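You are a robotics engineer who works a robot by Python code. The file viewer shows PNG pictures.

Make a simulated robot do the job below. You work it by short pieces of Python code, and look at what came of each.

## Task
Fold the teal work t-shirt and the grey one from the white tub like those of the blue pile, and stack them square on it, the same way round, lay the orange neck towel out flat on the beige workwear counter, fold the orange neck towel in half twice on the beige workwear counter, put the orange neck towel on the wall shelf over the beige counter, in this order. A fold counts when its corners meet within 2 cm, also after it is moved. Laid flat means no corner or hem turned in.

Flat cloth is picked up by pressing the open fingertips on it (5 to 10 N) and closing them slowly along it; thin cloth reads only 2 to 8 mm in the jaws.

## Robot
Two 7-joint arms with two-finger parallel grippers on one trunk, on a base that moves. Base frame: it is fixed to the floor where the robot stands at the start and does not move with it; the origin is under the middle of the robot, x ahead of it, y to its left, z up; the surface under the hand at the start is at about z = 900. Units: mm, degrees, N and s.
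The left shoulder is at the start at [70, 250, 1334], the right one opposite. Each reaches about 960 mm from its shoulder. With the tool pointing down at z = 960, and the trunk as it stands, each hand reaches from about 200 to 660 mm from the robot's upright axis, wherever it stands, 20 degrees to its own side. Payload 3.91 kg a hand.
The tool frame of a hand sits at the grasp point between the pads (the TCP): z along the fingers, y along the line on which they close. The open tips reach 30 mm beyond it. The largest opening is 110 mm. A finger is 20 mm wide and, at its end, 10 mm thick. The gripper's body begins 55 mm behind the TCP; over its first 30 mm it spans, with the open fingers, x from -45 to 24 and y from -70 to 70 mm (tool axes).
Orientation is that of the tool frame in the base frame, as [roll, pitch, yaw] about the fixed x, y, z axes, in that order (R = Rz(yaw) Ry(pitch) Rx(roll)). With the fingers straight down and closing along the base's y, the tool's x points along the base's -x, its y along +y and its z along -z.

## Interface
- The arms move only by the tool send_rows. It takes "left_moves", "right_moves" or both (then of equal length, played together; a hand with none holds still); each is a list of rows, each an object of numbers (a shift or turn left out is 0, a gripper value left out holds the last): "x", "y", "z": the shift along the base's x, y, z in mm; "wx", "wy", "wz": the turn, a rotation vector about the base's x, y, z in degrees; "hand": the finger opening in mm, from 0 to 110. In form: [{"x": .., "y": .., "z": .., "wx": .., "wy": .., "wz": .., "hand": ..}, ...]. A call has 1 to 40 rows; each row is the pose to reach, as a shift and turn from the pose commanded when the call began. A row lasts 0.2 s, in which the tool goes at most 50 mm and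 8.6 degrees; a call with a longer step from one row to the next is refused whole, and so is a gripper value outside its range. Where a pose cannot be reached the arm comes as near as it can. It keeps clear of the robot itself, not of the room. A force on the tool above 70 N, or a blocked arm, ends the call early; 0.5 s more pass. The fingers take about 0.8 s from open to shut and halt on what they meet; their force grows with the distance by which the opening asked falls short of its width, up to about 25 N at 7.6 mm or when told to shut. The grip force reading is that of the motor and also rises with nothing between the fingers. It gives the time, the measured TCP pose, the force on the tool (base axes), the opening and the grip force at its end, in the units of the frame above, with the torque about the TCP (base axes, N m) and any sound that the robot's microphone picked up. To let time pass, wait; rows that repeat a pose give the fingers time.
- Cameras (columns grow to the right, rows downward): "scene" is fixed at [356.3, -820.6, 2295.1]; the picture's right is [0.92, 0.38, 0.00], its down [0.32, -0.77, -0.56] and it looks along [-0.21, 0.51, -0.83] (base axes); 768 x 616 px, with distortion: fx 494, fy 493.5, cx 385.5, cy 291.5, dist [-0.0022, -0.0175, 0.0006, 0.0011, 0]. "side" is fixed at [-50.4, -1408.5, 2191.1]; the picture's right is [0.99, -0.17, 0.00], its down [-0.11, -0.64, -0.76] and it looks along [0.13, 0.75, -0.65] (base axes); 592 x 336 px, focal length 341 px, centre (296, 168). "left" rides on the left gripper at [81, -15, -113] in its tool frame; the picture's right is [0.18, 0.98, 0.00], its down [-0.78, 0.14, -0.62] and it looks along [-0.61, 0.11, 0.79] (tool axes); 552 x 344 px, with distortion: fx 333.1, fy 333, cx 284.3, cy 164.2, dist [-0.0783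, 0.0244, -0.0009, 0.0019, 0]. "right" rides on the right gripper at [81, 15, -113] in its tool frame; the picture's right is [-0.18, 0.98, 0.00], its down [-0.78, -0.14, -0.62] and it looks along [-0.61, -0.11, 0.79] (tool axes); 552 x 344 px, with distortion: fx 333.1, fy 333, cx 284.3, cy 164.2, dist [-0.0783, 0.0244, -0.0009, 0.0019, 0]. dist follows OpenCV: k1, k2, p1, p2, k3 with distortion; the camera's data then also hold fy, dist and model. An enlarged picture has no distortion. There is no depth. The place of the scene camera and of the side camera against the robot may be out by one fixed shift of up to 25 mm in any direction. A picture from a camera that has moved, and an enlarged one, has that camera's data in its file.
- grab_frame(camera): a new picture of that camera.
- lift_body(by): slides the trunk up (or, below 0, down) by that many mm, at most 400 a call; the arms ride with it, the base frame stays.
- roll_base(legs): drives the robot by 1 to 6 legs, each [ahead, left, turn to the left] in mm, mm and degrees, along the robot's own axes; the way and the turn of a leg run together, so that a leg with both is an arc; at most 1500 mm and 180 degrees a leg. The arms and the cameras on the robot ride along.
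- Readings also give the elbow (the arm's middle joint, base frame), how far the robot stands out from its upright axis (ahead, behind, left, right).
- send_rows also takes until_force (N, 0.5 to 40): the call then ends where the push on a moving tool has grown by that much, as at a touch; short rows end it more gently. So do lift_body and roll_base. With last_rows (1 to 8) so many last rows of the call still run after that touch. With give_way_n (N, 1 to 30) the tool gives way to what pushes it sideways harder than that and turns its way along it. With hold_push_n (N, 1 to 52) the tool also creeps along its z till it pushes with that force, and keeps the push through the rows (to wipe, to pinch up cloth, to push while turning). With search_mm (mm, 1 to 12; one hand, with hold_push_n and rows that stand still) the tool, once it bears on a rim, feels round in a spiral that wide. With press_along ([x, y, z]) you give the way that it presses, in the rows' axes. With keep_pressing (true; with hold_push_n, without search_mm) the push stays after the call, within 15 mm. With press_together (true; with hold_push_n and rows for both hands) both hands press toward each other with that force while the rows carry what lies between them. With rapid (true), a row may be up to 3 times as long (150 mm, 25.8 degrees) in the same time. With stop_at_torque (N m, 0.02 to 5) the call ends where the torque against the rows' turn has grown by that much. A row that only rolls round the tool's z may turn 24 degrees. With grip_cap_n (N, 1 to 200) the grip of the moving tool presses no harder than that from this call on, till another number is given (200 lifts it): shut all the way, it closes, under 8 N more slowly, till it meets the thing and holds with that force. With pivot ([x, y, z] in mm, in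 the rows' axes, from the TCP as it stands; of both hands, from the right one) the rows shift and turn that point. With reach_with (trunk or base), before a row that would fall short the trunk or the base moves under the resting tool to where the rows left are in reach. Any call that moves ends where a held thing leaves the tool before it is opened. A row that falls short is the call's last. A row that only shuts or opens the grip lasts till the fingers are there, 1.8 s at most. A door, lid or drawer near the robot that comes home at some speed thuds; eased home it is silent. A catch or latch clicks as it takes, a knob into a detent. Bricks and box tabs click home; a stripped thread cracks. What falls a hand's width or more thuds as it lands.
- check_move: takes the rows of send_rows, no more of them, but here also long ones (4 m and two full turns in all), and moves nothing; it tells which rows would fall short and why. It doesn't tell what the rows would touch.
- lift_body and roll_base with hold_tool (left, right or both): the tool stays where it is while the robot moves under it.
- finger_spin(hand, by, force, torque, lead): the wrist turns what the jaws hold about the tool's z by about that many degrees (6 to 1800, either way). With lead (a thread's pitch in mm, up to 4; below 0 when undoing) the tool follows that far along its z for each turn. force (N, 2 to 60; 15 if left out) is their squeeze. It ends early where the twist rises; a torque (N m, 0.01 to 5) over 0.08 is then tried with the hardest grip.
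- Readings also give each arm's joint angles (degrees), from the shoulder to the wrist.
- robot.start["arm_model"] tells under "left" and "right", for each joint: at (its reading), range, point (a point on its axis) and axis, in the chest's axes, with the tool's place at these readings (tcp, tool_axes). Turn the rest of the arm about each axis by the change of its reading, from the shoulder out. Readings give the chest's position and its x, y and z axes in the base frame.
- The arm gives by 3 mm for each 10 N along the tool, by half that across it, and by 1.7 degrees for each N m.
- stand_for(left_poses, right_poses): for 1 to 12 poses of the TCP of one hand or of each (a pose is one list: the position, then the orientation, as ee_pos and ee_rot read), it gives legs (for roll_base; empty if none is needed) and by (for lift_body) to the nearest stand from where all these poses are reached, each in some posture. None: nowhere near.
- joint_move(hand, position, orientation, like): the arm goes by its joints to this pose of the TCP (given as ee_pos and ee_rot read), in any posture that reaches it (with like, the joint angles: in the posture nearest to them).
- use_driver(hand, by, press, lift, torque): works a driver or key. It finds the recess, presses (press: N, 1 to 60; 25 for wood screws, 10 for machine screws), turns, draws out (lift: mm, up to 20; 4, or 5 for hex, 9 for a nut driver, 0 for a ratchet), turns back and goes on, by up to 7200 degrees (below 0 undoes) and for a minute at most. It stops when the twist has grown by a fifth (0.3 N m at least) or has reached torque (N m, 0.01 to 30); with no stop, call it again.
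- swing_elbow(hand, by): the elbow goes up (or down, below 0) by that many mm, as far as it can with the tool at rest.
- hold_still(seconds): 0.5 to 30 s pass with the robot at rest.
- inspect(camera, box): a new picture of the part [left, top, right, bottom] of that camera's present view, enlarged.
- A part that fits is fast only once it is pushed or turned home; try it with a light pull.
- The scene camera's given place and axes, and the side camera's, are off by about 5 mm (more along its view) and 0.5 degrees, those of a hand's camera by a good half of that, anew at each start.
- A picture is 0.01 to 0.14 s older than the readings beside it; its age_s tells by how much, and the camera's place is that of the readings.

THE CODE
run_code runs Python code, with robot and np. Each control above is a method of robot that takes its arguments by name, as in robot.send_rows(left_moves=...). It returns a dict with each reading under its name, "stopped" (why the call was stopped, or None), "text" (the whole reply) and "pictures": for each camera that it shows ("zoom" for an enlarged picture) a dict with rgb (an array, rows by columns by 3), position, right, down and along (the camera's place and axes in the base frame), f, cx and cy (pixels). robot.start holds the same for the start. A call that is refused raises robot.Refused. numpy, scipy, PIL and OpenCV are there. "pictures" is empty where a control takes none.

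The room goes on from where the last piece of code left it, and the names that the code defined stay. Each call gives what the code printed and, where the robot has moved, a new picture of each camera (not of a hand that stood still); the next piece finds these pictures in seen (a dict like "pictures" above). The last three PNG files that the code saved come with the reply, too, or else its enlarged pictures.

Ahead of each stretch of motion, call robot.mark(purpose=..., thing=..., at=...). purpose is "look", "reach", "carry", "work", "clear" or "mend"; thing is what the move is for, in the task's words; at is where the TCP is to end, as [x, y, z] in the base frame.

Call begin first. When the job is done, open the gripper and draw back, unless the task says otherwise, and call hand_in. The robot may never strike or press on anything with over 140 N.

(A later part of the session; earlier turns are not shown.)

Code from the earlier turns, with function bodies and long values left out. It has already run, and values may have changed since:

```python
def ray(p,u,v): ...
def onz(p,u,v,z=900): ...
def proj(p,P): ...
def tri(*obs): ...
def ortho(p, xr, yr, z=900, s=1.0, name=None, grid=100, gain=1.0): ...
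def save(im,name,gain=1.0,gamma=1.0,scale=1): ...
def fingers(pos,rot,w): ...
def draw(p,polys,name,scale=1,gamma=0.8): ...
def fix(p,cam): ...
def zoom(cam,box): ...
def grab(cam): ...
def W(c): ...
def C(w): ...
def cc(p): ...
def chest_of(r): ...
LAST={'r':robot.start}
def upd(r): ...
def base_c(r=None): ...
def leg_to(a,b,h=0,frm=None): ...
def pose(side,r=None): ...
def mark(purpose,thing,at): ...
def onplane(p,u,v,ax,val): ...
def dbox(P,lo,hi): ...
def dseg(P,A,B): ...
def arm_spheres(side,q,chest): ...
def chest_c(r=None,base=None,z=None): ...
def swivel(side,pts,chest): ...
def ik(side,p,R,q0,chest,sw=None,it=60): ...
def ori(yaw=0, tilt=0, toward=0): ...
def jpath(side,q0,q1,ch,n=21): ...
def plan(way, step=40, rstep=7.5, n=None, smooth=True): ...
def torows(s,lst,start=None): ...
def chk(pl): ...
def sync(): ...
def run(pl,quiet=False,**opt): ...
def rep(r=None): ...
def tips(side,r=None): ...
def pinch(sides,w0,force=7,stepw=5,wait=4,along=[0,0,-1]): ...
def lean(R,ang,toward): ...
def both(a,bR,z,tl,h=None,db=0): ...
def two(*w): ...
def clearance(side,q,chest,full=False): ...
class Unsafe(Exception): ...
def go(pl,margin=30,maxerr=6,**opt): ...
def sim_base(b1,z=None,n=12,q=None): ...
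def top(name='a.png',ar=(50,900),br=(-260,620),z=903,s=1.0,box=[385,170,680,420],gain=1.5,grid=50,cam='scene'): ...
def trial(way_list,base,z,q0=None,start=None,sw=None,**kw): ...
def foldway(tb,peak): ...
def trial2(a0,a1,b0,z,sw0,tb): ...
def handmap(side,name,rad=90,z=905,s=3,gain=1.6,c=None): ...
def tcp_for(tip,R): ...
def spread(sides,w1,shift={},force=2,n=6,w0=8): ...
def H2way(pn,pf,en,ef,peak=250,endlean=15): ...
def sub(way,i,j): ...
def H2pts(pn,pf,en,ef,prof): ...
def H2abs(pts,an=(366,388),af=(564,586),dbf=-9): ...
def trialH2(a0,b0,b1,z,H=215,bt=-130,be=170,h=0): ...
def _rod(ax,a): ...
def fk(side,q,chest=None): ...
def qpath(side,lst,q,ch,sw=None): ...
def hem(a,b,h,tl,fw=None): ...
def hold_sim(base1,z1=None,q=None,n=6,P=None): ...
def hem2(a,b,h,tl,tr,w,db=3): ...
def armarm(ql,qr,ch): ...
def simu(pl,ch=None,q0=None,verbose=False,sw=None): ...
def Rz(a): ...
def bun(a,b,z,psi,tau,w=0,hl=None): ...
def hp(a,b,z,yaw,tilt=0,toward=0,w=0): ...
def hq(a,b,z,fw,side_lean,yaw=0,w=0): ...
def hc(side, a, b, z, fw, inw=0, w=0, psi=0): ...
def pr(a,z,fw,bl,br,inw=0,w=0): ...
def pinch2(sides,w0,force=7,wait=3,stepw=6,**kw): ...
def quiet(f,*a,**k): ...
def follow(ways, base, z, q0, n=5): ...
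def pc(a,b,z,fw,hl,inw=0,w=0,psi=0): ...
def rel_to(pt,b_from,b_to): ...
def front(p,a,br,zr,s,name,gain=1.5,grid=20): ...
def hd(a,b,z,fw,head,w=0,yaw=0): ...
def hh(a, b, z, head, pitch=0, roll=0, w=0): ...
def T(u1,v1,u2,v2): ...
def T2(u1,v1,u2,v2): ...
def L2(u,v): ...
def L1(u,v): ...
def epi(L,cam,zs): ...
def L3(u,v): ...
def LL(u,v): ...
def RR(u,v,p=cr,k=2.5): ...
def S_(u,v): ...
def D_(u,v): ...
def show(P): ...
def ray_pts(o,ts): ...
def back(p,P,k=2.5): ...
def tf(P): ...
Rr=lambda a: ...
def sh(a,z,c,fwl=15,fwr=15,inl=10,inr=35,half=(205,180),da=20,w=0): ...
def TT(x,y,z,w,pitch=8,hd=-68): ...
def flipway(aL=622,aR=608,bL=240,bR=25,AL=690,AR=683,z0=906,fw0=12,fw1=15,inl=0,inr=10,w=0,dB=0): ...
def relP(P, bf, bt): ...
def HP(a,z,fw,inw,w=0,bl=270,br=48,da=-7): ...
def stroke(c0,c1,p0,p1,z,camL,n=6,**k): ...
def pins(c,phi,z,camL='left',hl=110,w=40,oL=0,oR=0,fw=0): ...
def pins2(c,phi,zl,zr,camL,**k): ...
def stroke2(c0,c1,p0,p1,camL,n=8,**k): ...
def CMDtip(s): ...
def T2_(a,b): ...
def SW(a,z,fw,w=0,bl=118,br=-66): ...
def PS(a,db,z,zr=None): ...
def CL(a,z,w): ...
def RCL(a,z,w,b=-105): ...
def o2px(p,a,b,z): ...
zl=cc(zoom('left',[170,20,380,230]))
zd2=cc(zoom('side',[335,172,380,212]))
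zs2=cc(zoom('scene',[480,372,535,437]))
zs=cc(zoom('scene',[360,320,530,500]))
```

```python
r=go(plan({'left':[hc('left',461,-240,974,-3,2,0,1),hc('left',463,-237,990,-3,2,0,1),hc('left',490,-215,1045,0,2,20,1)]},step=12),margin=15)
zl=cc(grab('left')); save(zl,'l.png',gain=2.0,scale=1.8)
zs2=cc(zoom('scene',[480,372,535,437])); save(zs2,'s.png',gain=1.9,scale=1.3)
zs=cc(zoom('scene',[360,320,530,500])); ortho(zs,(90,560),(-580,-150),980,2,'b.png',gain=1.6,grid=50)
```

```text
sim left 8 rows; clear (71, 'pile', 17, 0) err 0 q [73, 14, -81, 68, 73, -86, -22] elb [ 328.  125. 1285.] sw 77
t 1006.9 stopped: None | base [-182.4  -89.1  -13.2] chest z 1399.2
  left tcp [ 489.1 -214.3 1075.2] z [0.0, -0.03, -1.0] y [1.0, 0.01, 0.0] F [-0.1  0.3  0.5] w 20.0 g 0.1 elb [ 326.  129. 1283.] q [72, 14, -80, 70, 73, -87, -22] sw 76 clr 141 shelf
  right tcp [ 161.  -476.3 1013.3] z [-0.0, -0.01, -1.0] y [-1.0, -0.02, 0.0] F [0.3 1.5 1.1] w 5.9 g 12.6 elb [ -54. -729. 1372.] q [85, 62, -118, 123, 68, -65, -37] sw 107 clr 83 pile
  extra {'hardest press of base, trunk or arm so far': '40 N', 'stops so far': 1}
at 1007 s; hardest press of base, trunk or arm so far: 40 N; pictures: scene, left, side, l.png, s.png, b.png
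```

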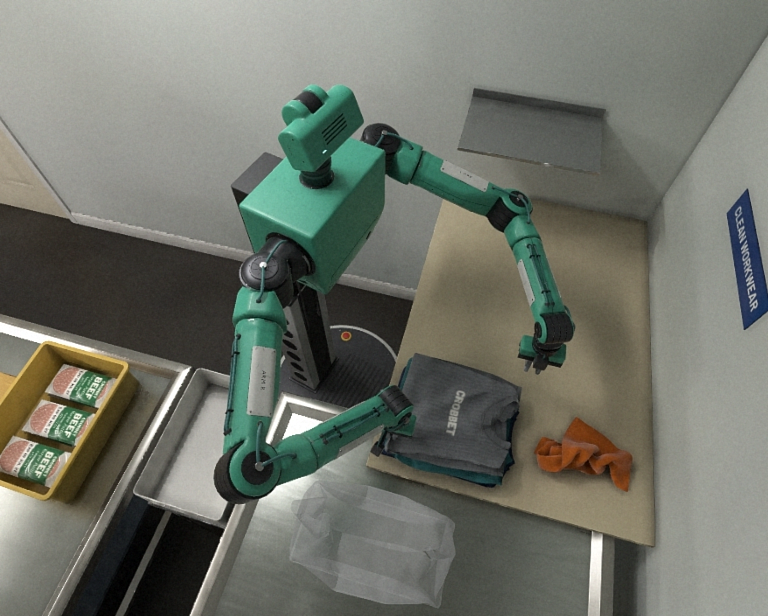

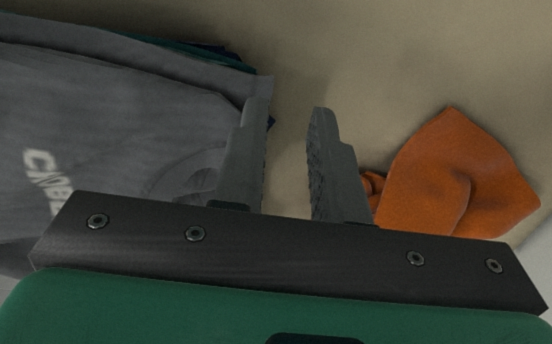

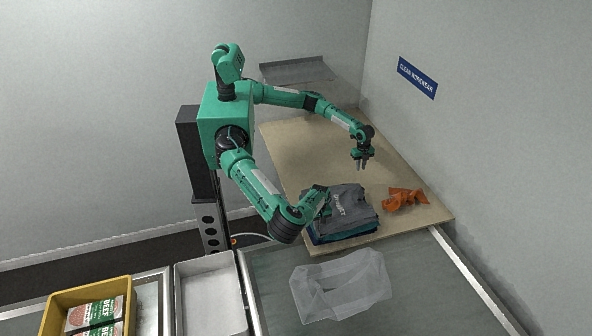

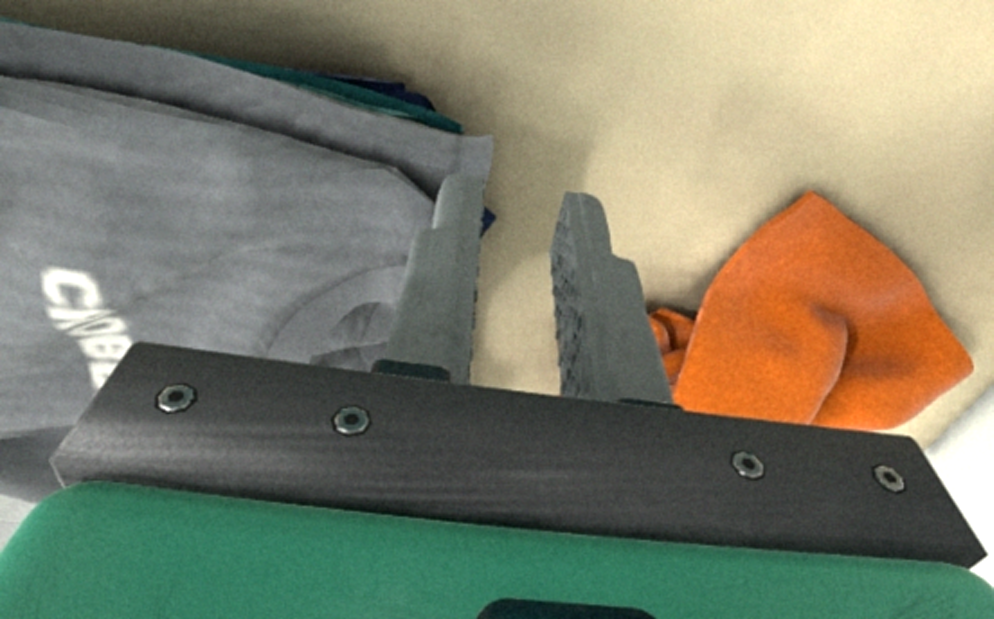

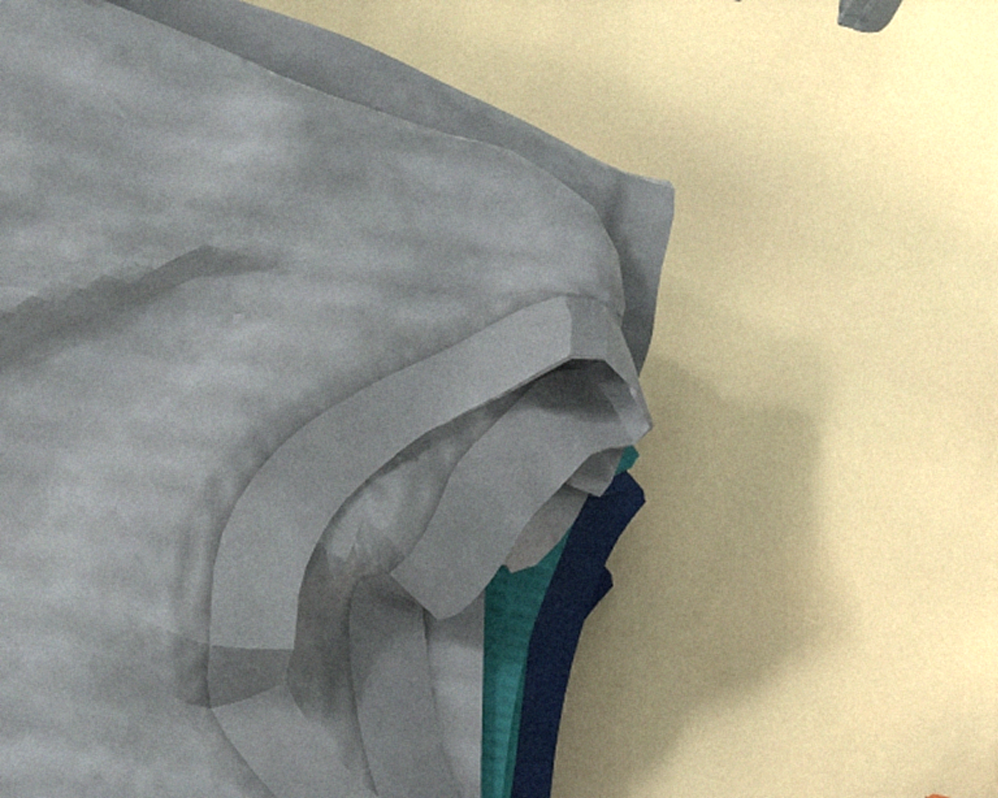

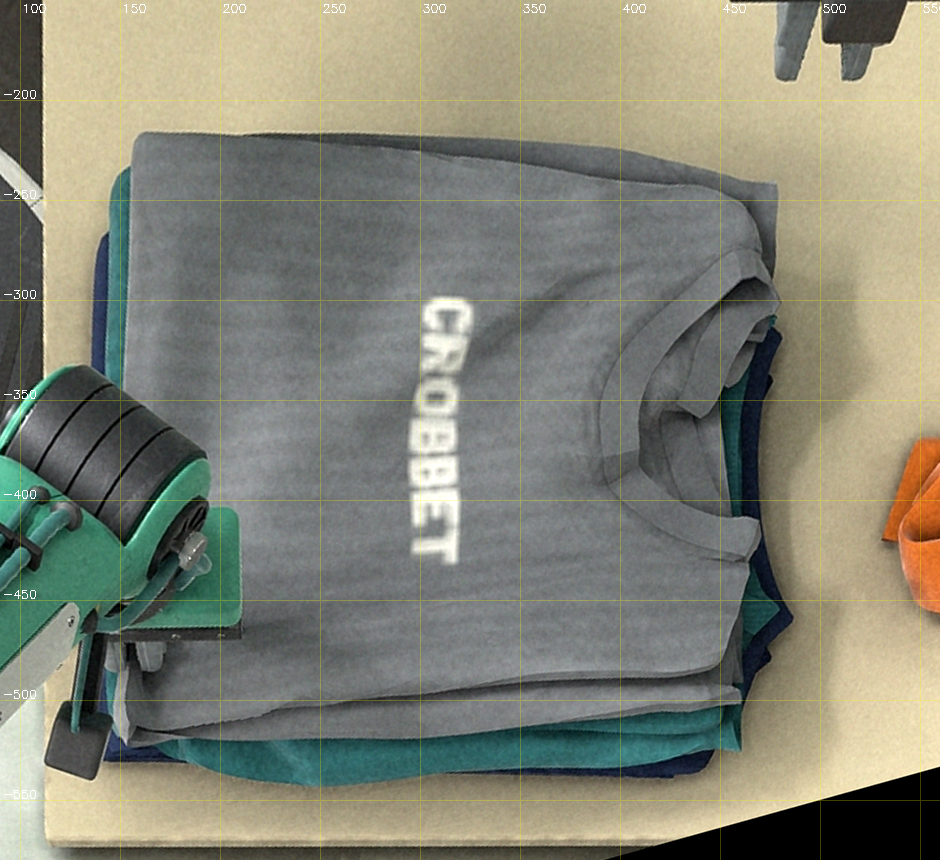

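```python
zd2=cc(zoom('side',[335,172,380,212])); save(zd2,'s2.png',gain=1.8,scale=2)
zl=cc(zoom('left',[130,50,300,220])); save(zl,'l.png',gain=2.4,scale=1.8)
for fw in (-25,-30,-35):
    for zc in (1399,1350):
        P=hc('left',466,-270,1000,fw,0,36,1)
        q,e1,e2=ik('left',P[0],P[1],LAST['r']['left_joint angles'],chest_c(z=zc)); print(fw,zc,np.round(q),round(e1,1),round(e2,1))
```

```text
-25 1399 [ 72.  -9. -78.  22.  87. -96. -45.] 0.0 0.0
-25 1350 [  74.   -5.  -76.   31.   88. -100.  -39.] 0.0 0.0
-30 1399 [ 73. -17. -77.   3.  88. -99. -56.] 7.6 0.3
-30 1350 [  75.  -11.  -76.   17.   90. -103.  -47.] 0.1 0.0
-35 1399 [  73.  -17.  -76.    3.   90. -103.  -56.] 21.3 1.0
-35 1350 [  77.  -17.  -76.    3.   91. -107.  -55.] 10.8 0.5
at 1007 s; hardest press of base, trunk or arm so far: 40 N; pictures: s2.png, l.png
```

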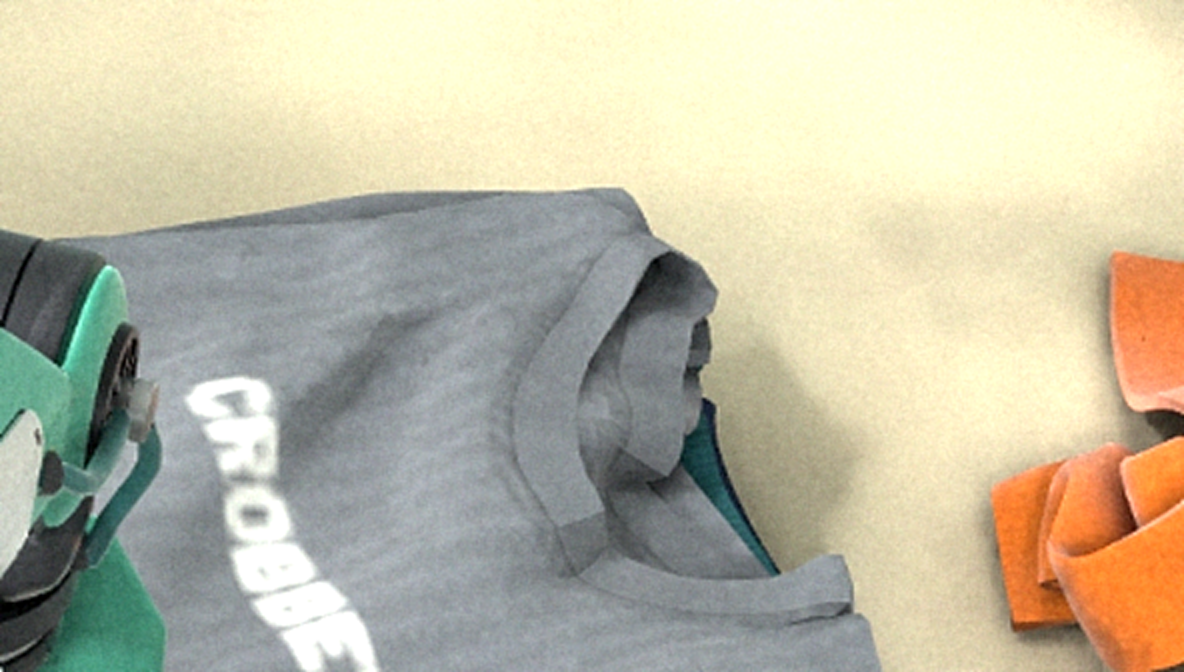

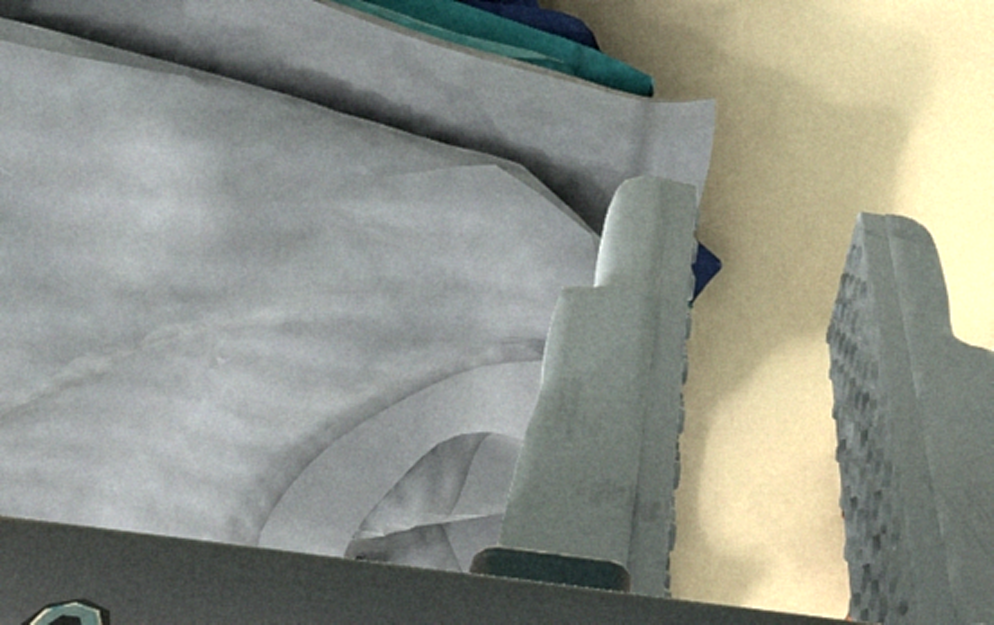

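```python
print('collar inner corner',tri((zs2,602/1.3,358/1.3),(zd2,668/2,250/2)))
print('collar seam',tri((zs2,570/1.3,297/1.3),(zd2,620/2,237/2)), tri((zs2,610/1.3,305/1.3),(zd2,652/2,234/2)))
print('neck tip',tri((zs2,652/1.3,425/1.3),(zd2,717/2,292/2)))
print('chamfer',tri((zs2,508/1.3,150/1.3),(zl,505/1.8,163/1.8)), tri((zs2,597/1.3,207/1.3),(zl,600/1.8,240/1.8)))
print('hem',tri((zs2,674/1.3,187/1.3),(zl,717/1.8,100/1.8)))
```

```text
collar inner corner (array([ 466. , -297.1,  997.1]), [1.6635175241013396, 1.6635175241013973])
collar seam (array([ 458.2, -281.5,  990.5]), [1.6256576976532497, 1.6256576976531836]) (array([ 468.1, -281.2,  989.4]), [2.6668464334556132, 2.66684643345575])
neck tip (array([ 481.9, -302.6,  980.1]), [1.9245121102981808, 1.9245121102982194])
chamfer (array([ 443.6, -243.6,  979.2]), [3.5782199082688213, 3.578219908268783]) (array([ 464. , -254.1,  984.2]), [2.8792222090627697, 2.879222209062733])
hem (array([ 483.7, -232.5,  960.3]), [1.823427021319148, 1.8234270213190316])
at 1007 s; hardest press of base, trunk or arm so far: 40 N; pictures: none, as the robot has not moved
```

```python
mark('mend','grey t-shirt',[470,-264,1010])
r=go(plan({'left':[hc('left',470,-255,1015,-14,0,36,1),hc('left',465,-264,990,-20,0,36,1),hc('left',459,-264,980,-20,0,36,1)]},step=16,rstep=5),margin=15)
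zl=cc(zoom('left',[190,40,380,215])); save(zl,'l.png',gain=2.4,scale=1.8)
zd2=cc(zoom('side',[335,172,380,212])); save(zd2,'s2.png',gain=1.8,scale=2)
zs2=cc(zoom('scene',[480,372,535,437])); save(zs2,'s.png',gain=1.9,scale=1.3)
```

```text
sim left 6 rows; clear (64, 'pile', 17, 5) err 0 q [69, -3, -78, 36, 83, -92, -38] elb [ 298.   14. 1258.] sw 71
t 1008.5 stopped: None | base [-182.4  -89.1  -13.2] chest z 1398.3
  left tcp [ 469.8 -264.5 1007.5] z [-0.35, -0.01, -0.94] y [0.94, 0.02, -0.35] F [-0.1  0.6  0.7] w 35.9 g 0.0 elb [ 298.   19. 1258.] q [69, -2, -79, 38, 84, -92, -37] sw 72 clr 64 pile
  right tcp [ 161.  -476.1 1013.5] z [-0.0, -0.01, -1.0] y [-1.0, -0.02, 0.0] F [0.1 1.7 1.2] w 5.9 g 12.8 elb [ -54. -729. 1371.] q [85, 62, -118, 123, 68, -65, -37] sw 107 clr 83 pile
  extra {'hardest press of base, trunk or arm so far': '40 N', 'stops so far': 1}
at 1009 s; hardest press of base, trunk or arm so far: 40 N; pictures: scene, left, side, l.png, s2.png, s.png
```

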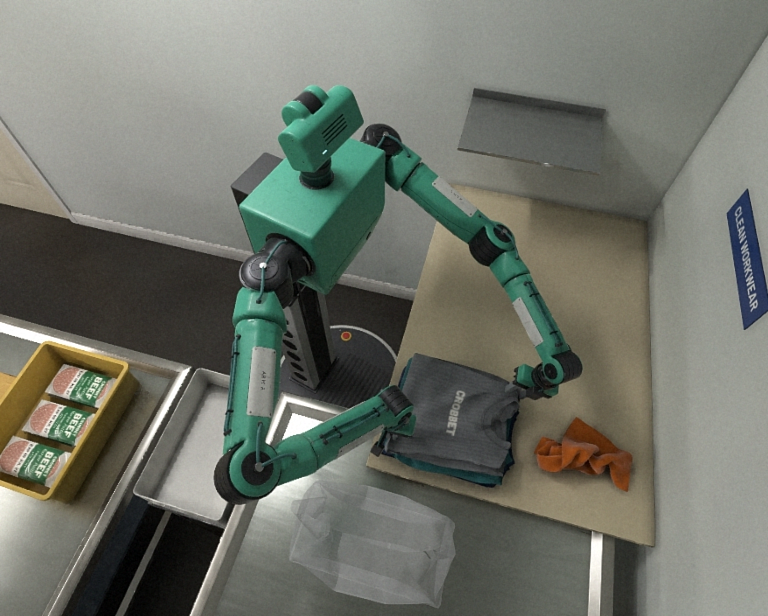

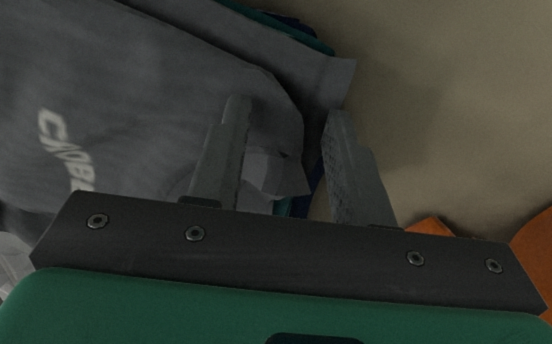

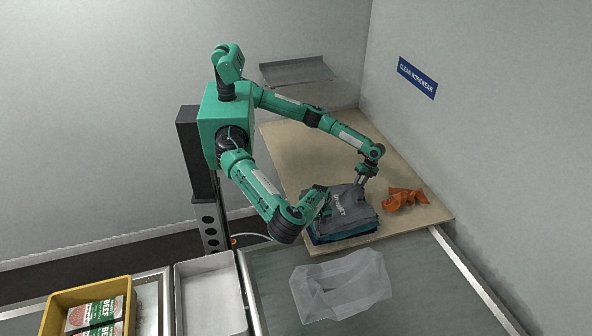

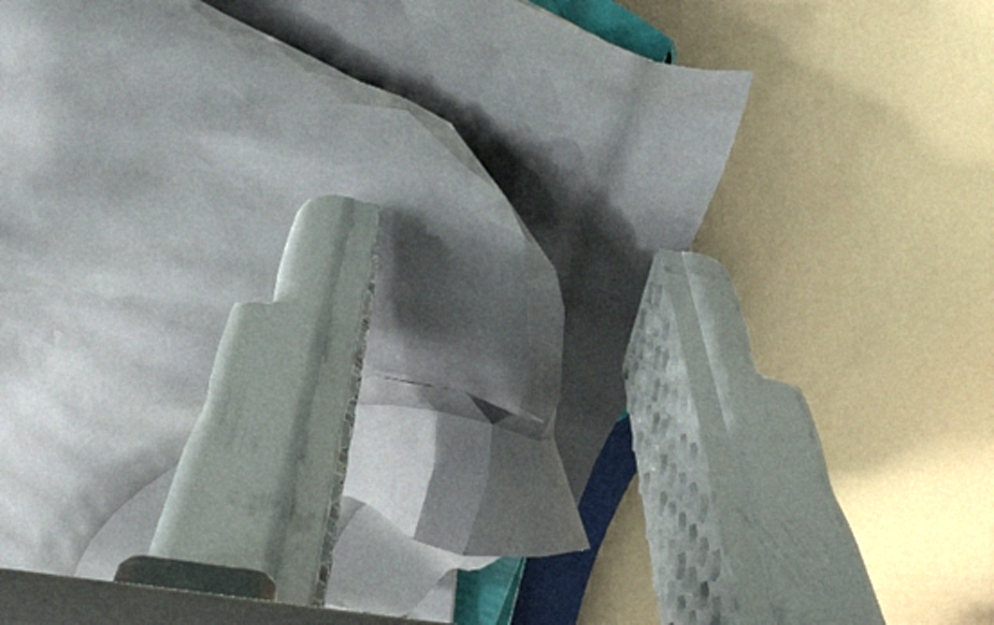

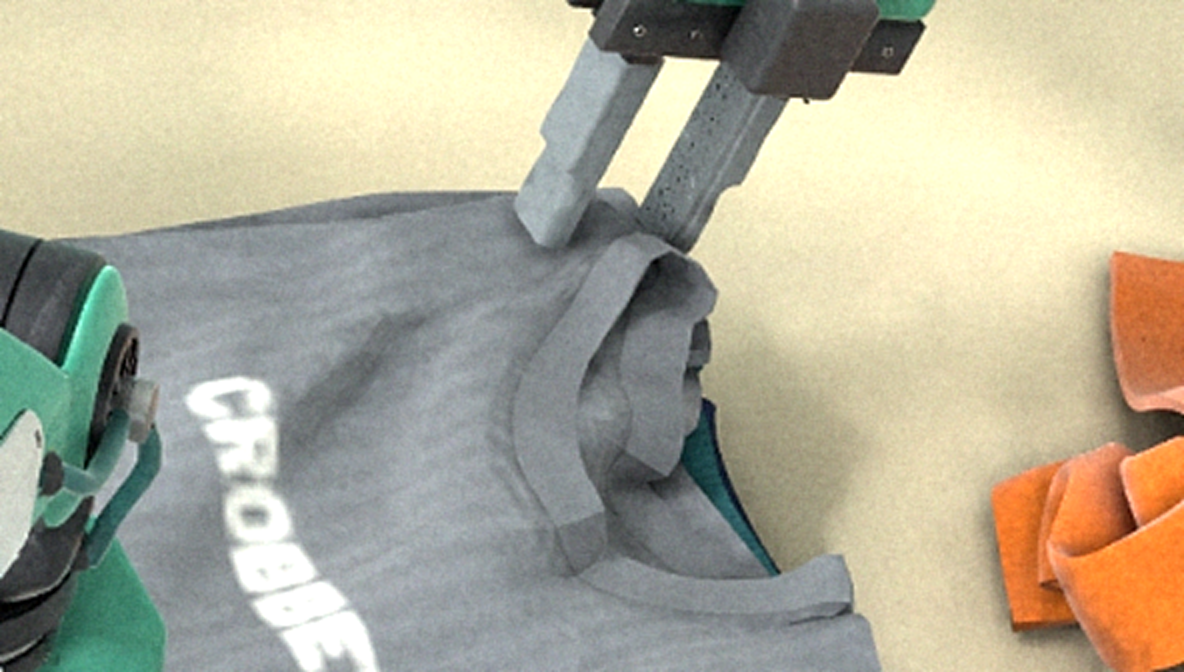

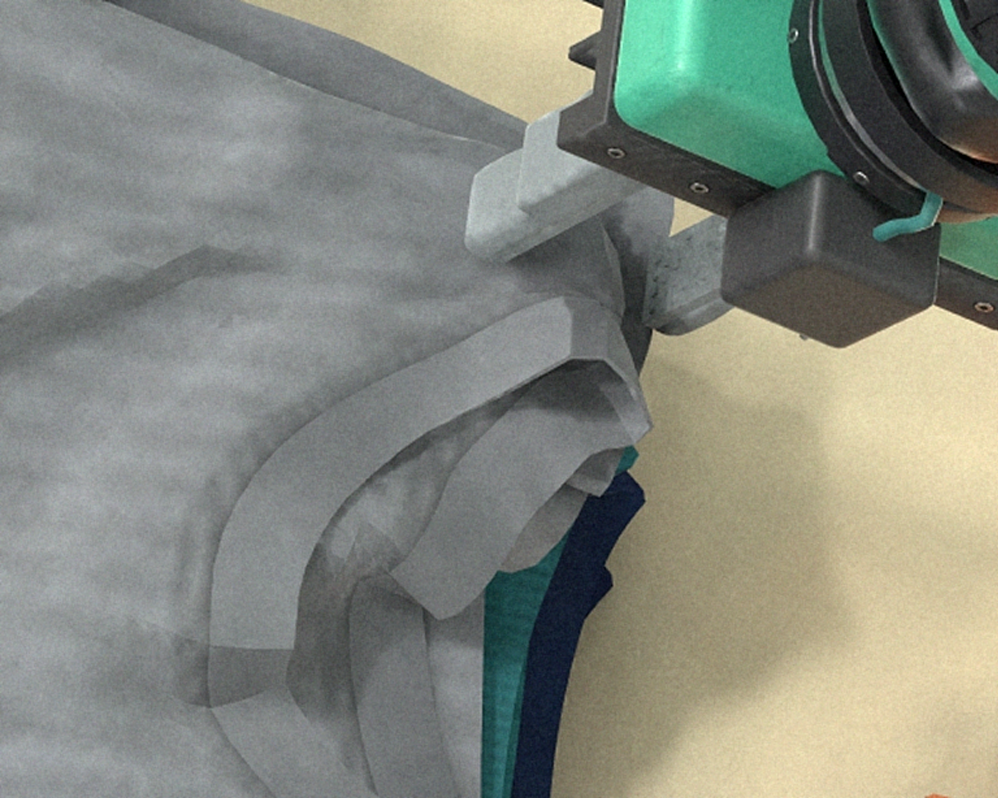

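```python
pl={'left':[hc('left',a,-264,z,-20,0,w,1) for a,z,w in ((458,977,34),(457,976,28),(455,975,20),(453,974,12),(452,973,0),(452,973,0))]}
r=go(pl,margin=15,grip_cap_n=12)
zl=cc(zoom('left',[190,40,380,215])); save(zl,'l0.png',gain=2.4,scale=1.4)
if r['left_opening']>1.0 if 'left_opening' in r else True:
    r=go(plan({'left':[hc('left',453,-262,990,-20,0,0,1),hc('left',456,-260,1003,-20,0,0,1)]},step=10),margin=15)
zl=cc(zoom('left',[150,20,420,230])); save(zl,'l.png',gain=2.4,scale=1.6)
zs2=cc(zoom('scene',[480,372,535,437])); save(zs2,'s.png',gain=1.9,scale=1.3)
```

```text
sim left 6 rows; clear (55, 'pile', 17, 4) err 0 q [68, -2, -79, 38, 83, -92, -37] elb [ 297.   19. 1252.] sw 72
t 1010.7 stopped: None | base [-182.4  -89.1  -13.2] chest z 1398.3
  left tcp [ 462.5 -263.1 1001. ] z [-0.34, -0.01, -0.94] y [0.94, 0.01, -0.34] F [-0.   0.4  0.6] w 2.6 g 24.6 elb [ 298.   28. 1251.] q [68, -1, -79, 41, 83, -92, -35] sw 71 clr 58 pile
  right tcp [ 161.  -476.1 1013.4] z [-0.0, -0.01, -1.0] y [-1.0, -0.02, 0.0] F [0.  1.8 1. ] w 5.9 g 12.5 elb [ -54. -729. 1371.] q [85, 62, -118, 123, 68, -65, -37] sw 107 clr 83 pile
  extra {'hardest press of base, trunk or arm so far': '40 N', 'stops so far': 1}
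 sim left 4 rows; clear (63, 'pile', 17, 0) err 0 q [70, 0, -78, 42, 84, -94, -35] elb [ 305.   30. 1264.] sw 72
t 1013.1 stopped: None | base [-182.4  -89.1  -13.2] chest z 1398.3
  left tcp [ 465.9 -260.4 1031.5] z [-0.34, -0.01, -0.94] y [0.94, 0.02, -0.34] F [-0.1  0.3  0.7] w 2.6 g 13.2 elb [ 305.   38. 1262.] q [70, 0, -77, 44, 84, -94, -33] sw 71 clr 88 pile
  right tcp [ 161.  -476.1 1013.4] z [-0.0, -0.01, -1.0] y [-1.0, -0.02, 0.0] F [0.5 1.8 1.2] w 5.9 g 12.8 elb [ -54. -729. 1371.] q [85, 62, -118, 123, 68, -65, -37] sw 107 clr 83 pile
  extra {'hardest press of base, trunk or arm so far': '40 N', 'stops so far': 1}
at 1013 s; hardest press of base, trunk or arm so far: 40 N; pictures: scene, left, side, l0.png, l.png, s.png
```

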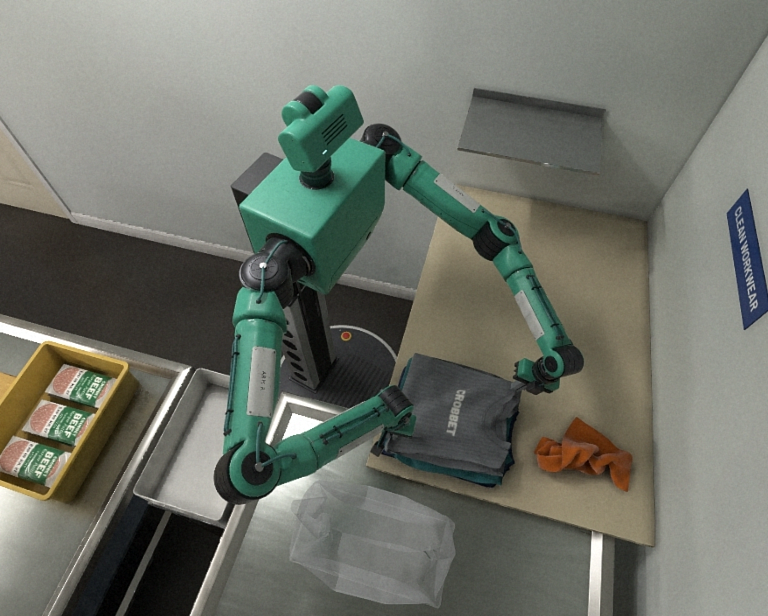

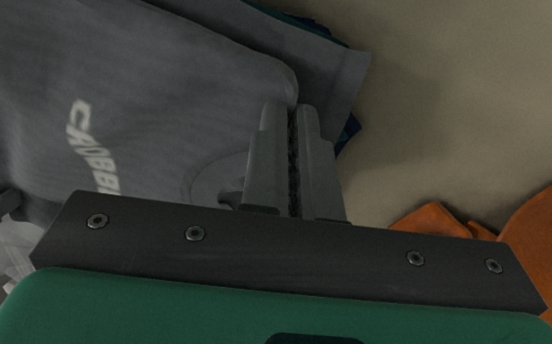

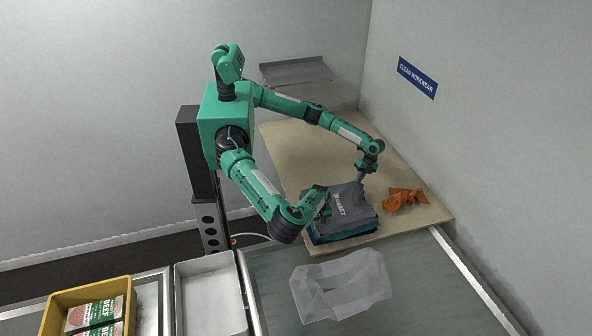

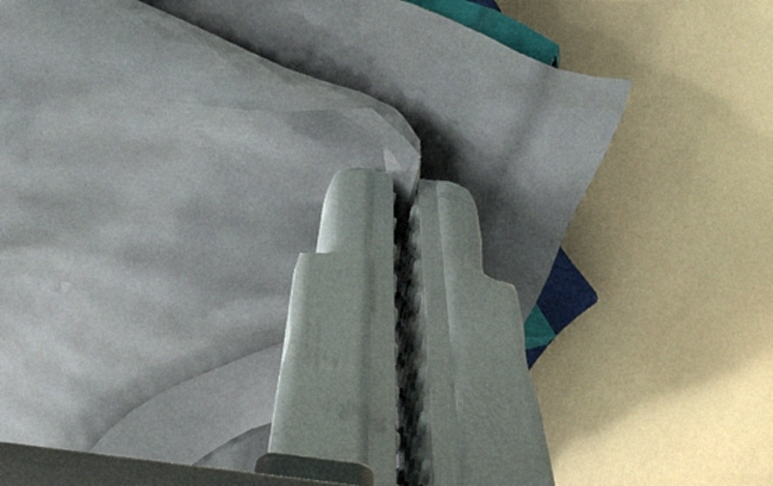

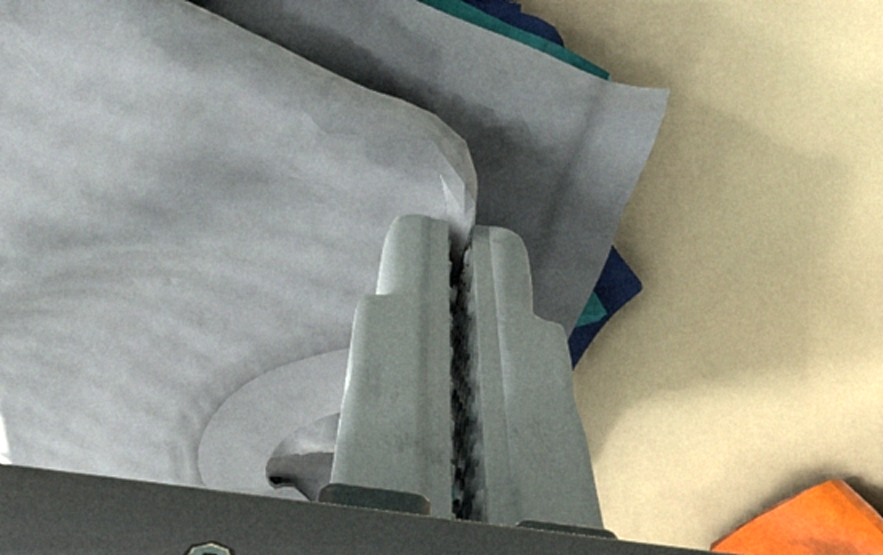

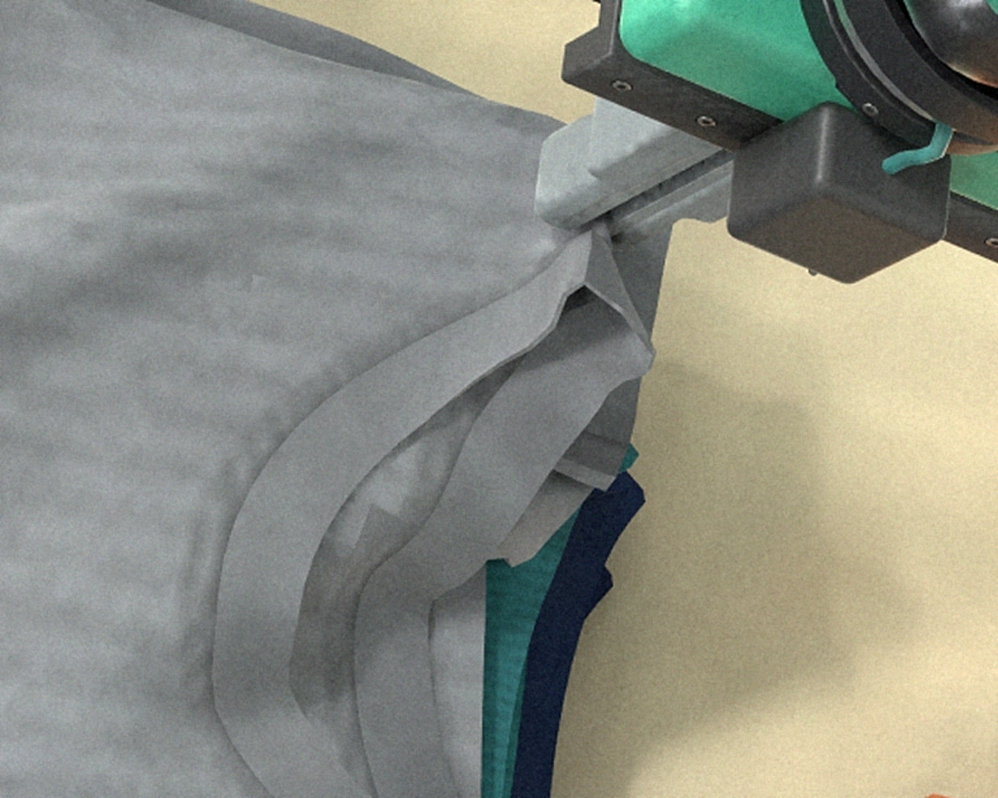

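```python
r=go(plan({'left':[hc('left',474,-250,1000,-18,0,0,1),hc('left',474,-251,980,-18,0,0,1)]},step=8),margin=15)
zl=cc(zoom('left',[150,20,420,230])); save(zl,'l.png',gain=2.4,scale=1.6)
zs=cc(zoom('scene',[360,320,530,500])); ortho(zs,(90,560),(-580,-150),980,2,'b.png',gain=1.6,grid=50)
```

```text
sim left 6 rows; clear (71, 'pile', 17, 5) err 0 q [69, -1, -78, 37, 82, -91, -38] elb [ 301.   23. 1259.] sw 72
t 1014.8 stopped: None | base [-182.4  -89.1  -13.2] chest z 1398.3
  left tcp [ 483.6 -251.4 1008.8] z [-0.31, 0.0, -0.95] y [0.95, 0.02, -0.31] F [-1.1 -0.3  0.7] w 2.6 g 13.3 elb [ 301.   27. 1259.] q [69, -1, -78, 38, 81, -92, -38] sw 72 clr 72 pile
  right tcp [ 161.1 -476.4 1013.3] z [-0.0, -0.01, -1.0] y [-1.0, -0.02, 0.0] F [0.8 2.1 1.5] w 5.9 g 12.5 elb [ -54. -729. 1371.] q [85, 62, -118, 123, 68, -65, -37] sw 107 clr 83 pile
  extra {'hardest press of base, trunk or arm so far': '40 N', 'stops so far': 1}
at 1015 s; hardest press of base, trunk or arm so far: 40 N; pictures: scene, left, side, l.png, b.png
```

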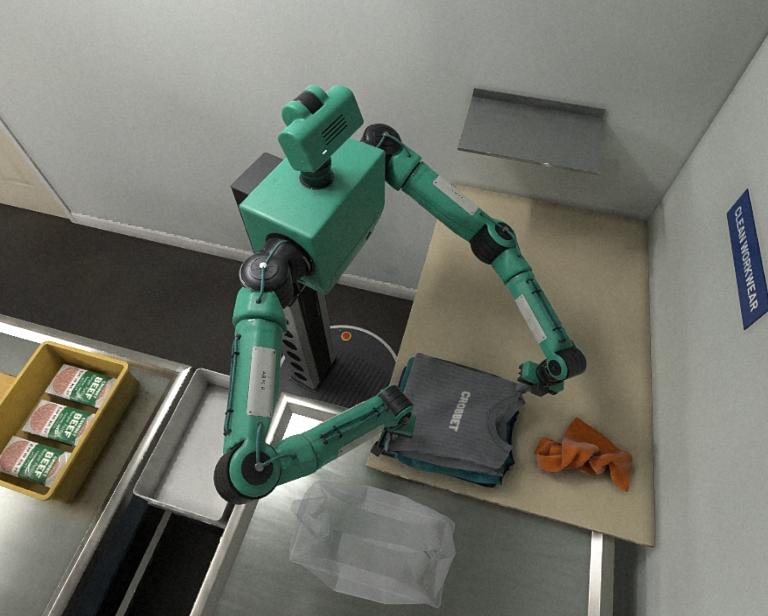

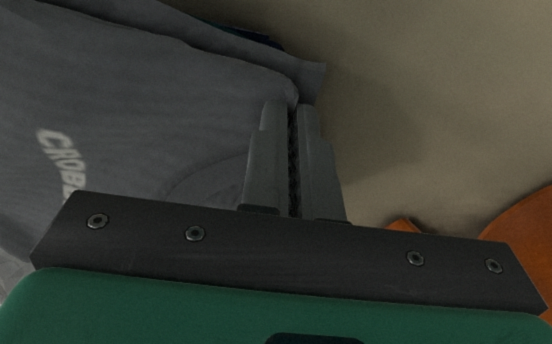

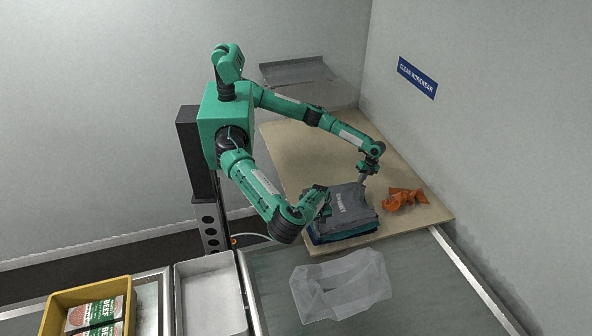

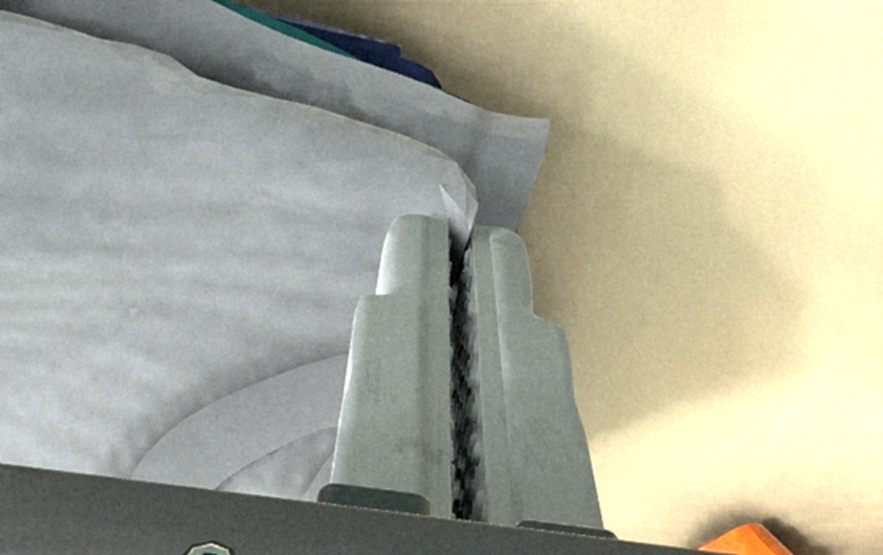

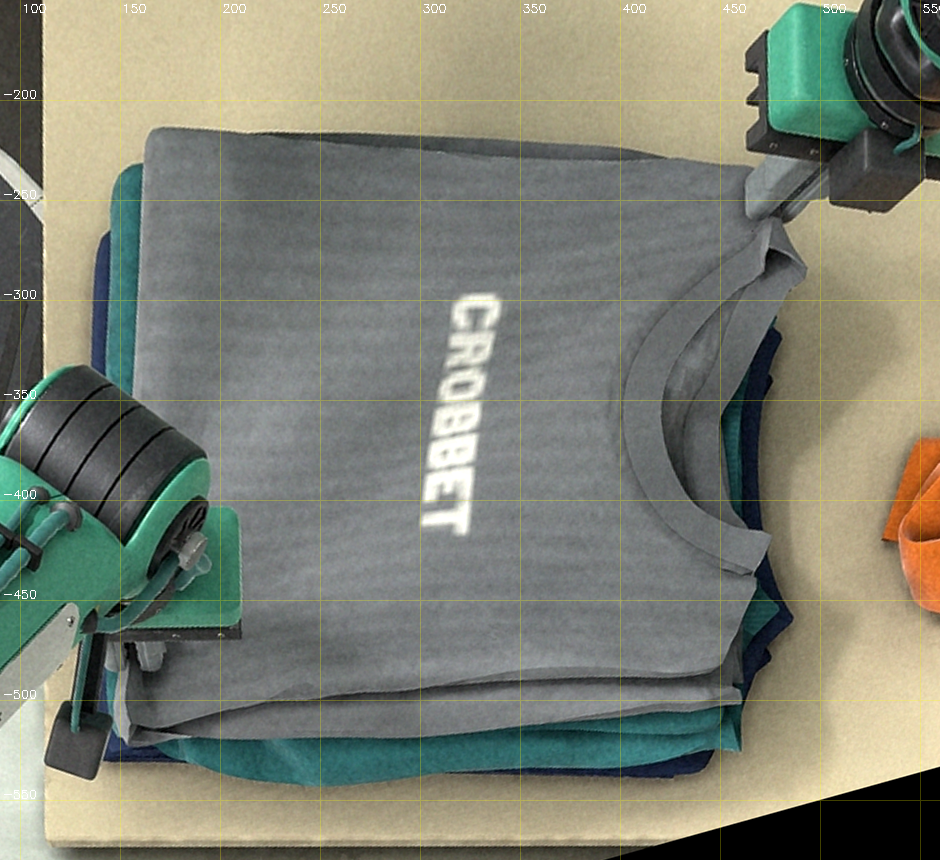

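```python
mark('clear','grey t-shirt',[500,-235,1080])
L=[hc('left',474,-251,977,-18,0,0,1)]*3+[hc('left',477,-251,976,-18,0,14,1),hc('left',482,-251,977,-17,0,26,1),hc('left',486,-250,982,-15,0,32,1),hc('left',490,-248,995,-12,0,32,1),hc('left',494,-243,1020,-7,0,32,1),hc('left',498,-235,1050,-2,0,32,1)]
R_=[hc('right',161,-476,983,0,0,14,1),hc('right',158,-476,985,0,0,26,1),hc('right',157,-476,992,0,0,30,1),hc('right',157,-476,1005,0,0,30,1),hc('right',158,-477,1022,0,0,30,1),hc('right',162,-480,1040,0,0,30,1),hc('right',170,-485,1058,0,0,30,1),hc('right',182,-490,1072,0,0,30,1),hc('right',195,-495,1080,0,0,30,1)]
r=go({'left':L,'right':R_},margin=15)
zl=cc(zoom('left',[110,20,420,230])); save(zl,'l.png',gain=2.4,scale=1.6)
zs=cc(zoom('scene',[360,320,530,500])); ortho(zs,(90,560),(-580,-150),980,2,'b.png',gain=1.6,grid=50)
zd=cc(zoom('side',[285,160,395,260])); save(zd,'s2.png',gain=1.6,scale=2)
```

```text
sim left 9 rows; clear (68, 'pile', 17, 2) err 0 q [74, 9, -80, 60, 74, -89, -25] elb [ 326.   89. 1289.] sw 76
 sim right 9 rows; clear (81, 'pile', 18, 0) err 0 q [95, 64, -113, 123, 82, -74, -45] elb [ -66. -735. 1407.] sw 102
t 1018.1 stopped: None | base [-182.4  -89.1  -13.2] chest z 1398.7
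  left tcp [ 499.7 -233.6 1080.1] z [-0.03, -0.0, -1.0] y [1.0, 0.02, -0.03] F [0.1 0.7 0.7] w 32.6 g 0.1 elb [ 326.   97. 1293.] q [74, 10, -81, 62, 75, -88, -24] sw 77 clr 151 pile
  right tcp [ 195.  -494.3 1110.6] z [0.01, 0.01, -1.0] y [-1.0, -0.02, -0.01] F [-0.5  0.5  0.6] w 30.0 g 0.0 elb [ -71. -735. 1408.] q [95, 65, -112, 123, 82, -74, -45] sw 101 clr 180 pile
  extra {'hardest press of base, trunk or arm so far': '40 N', 'stops so far': 1}
at 1018 s; hardest press of base, trunk or arm so far: 40 N; pictures: scene, right, left, side, l.png, b.png, s2.png
```

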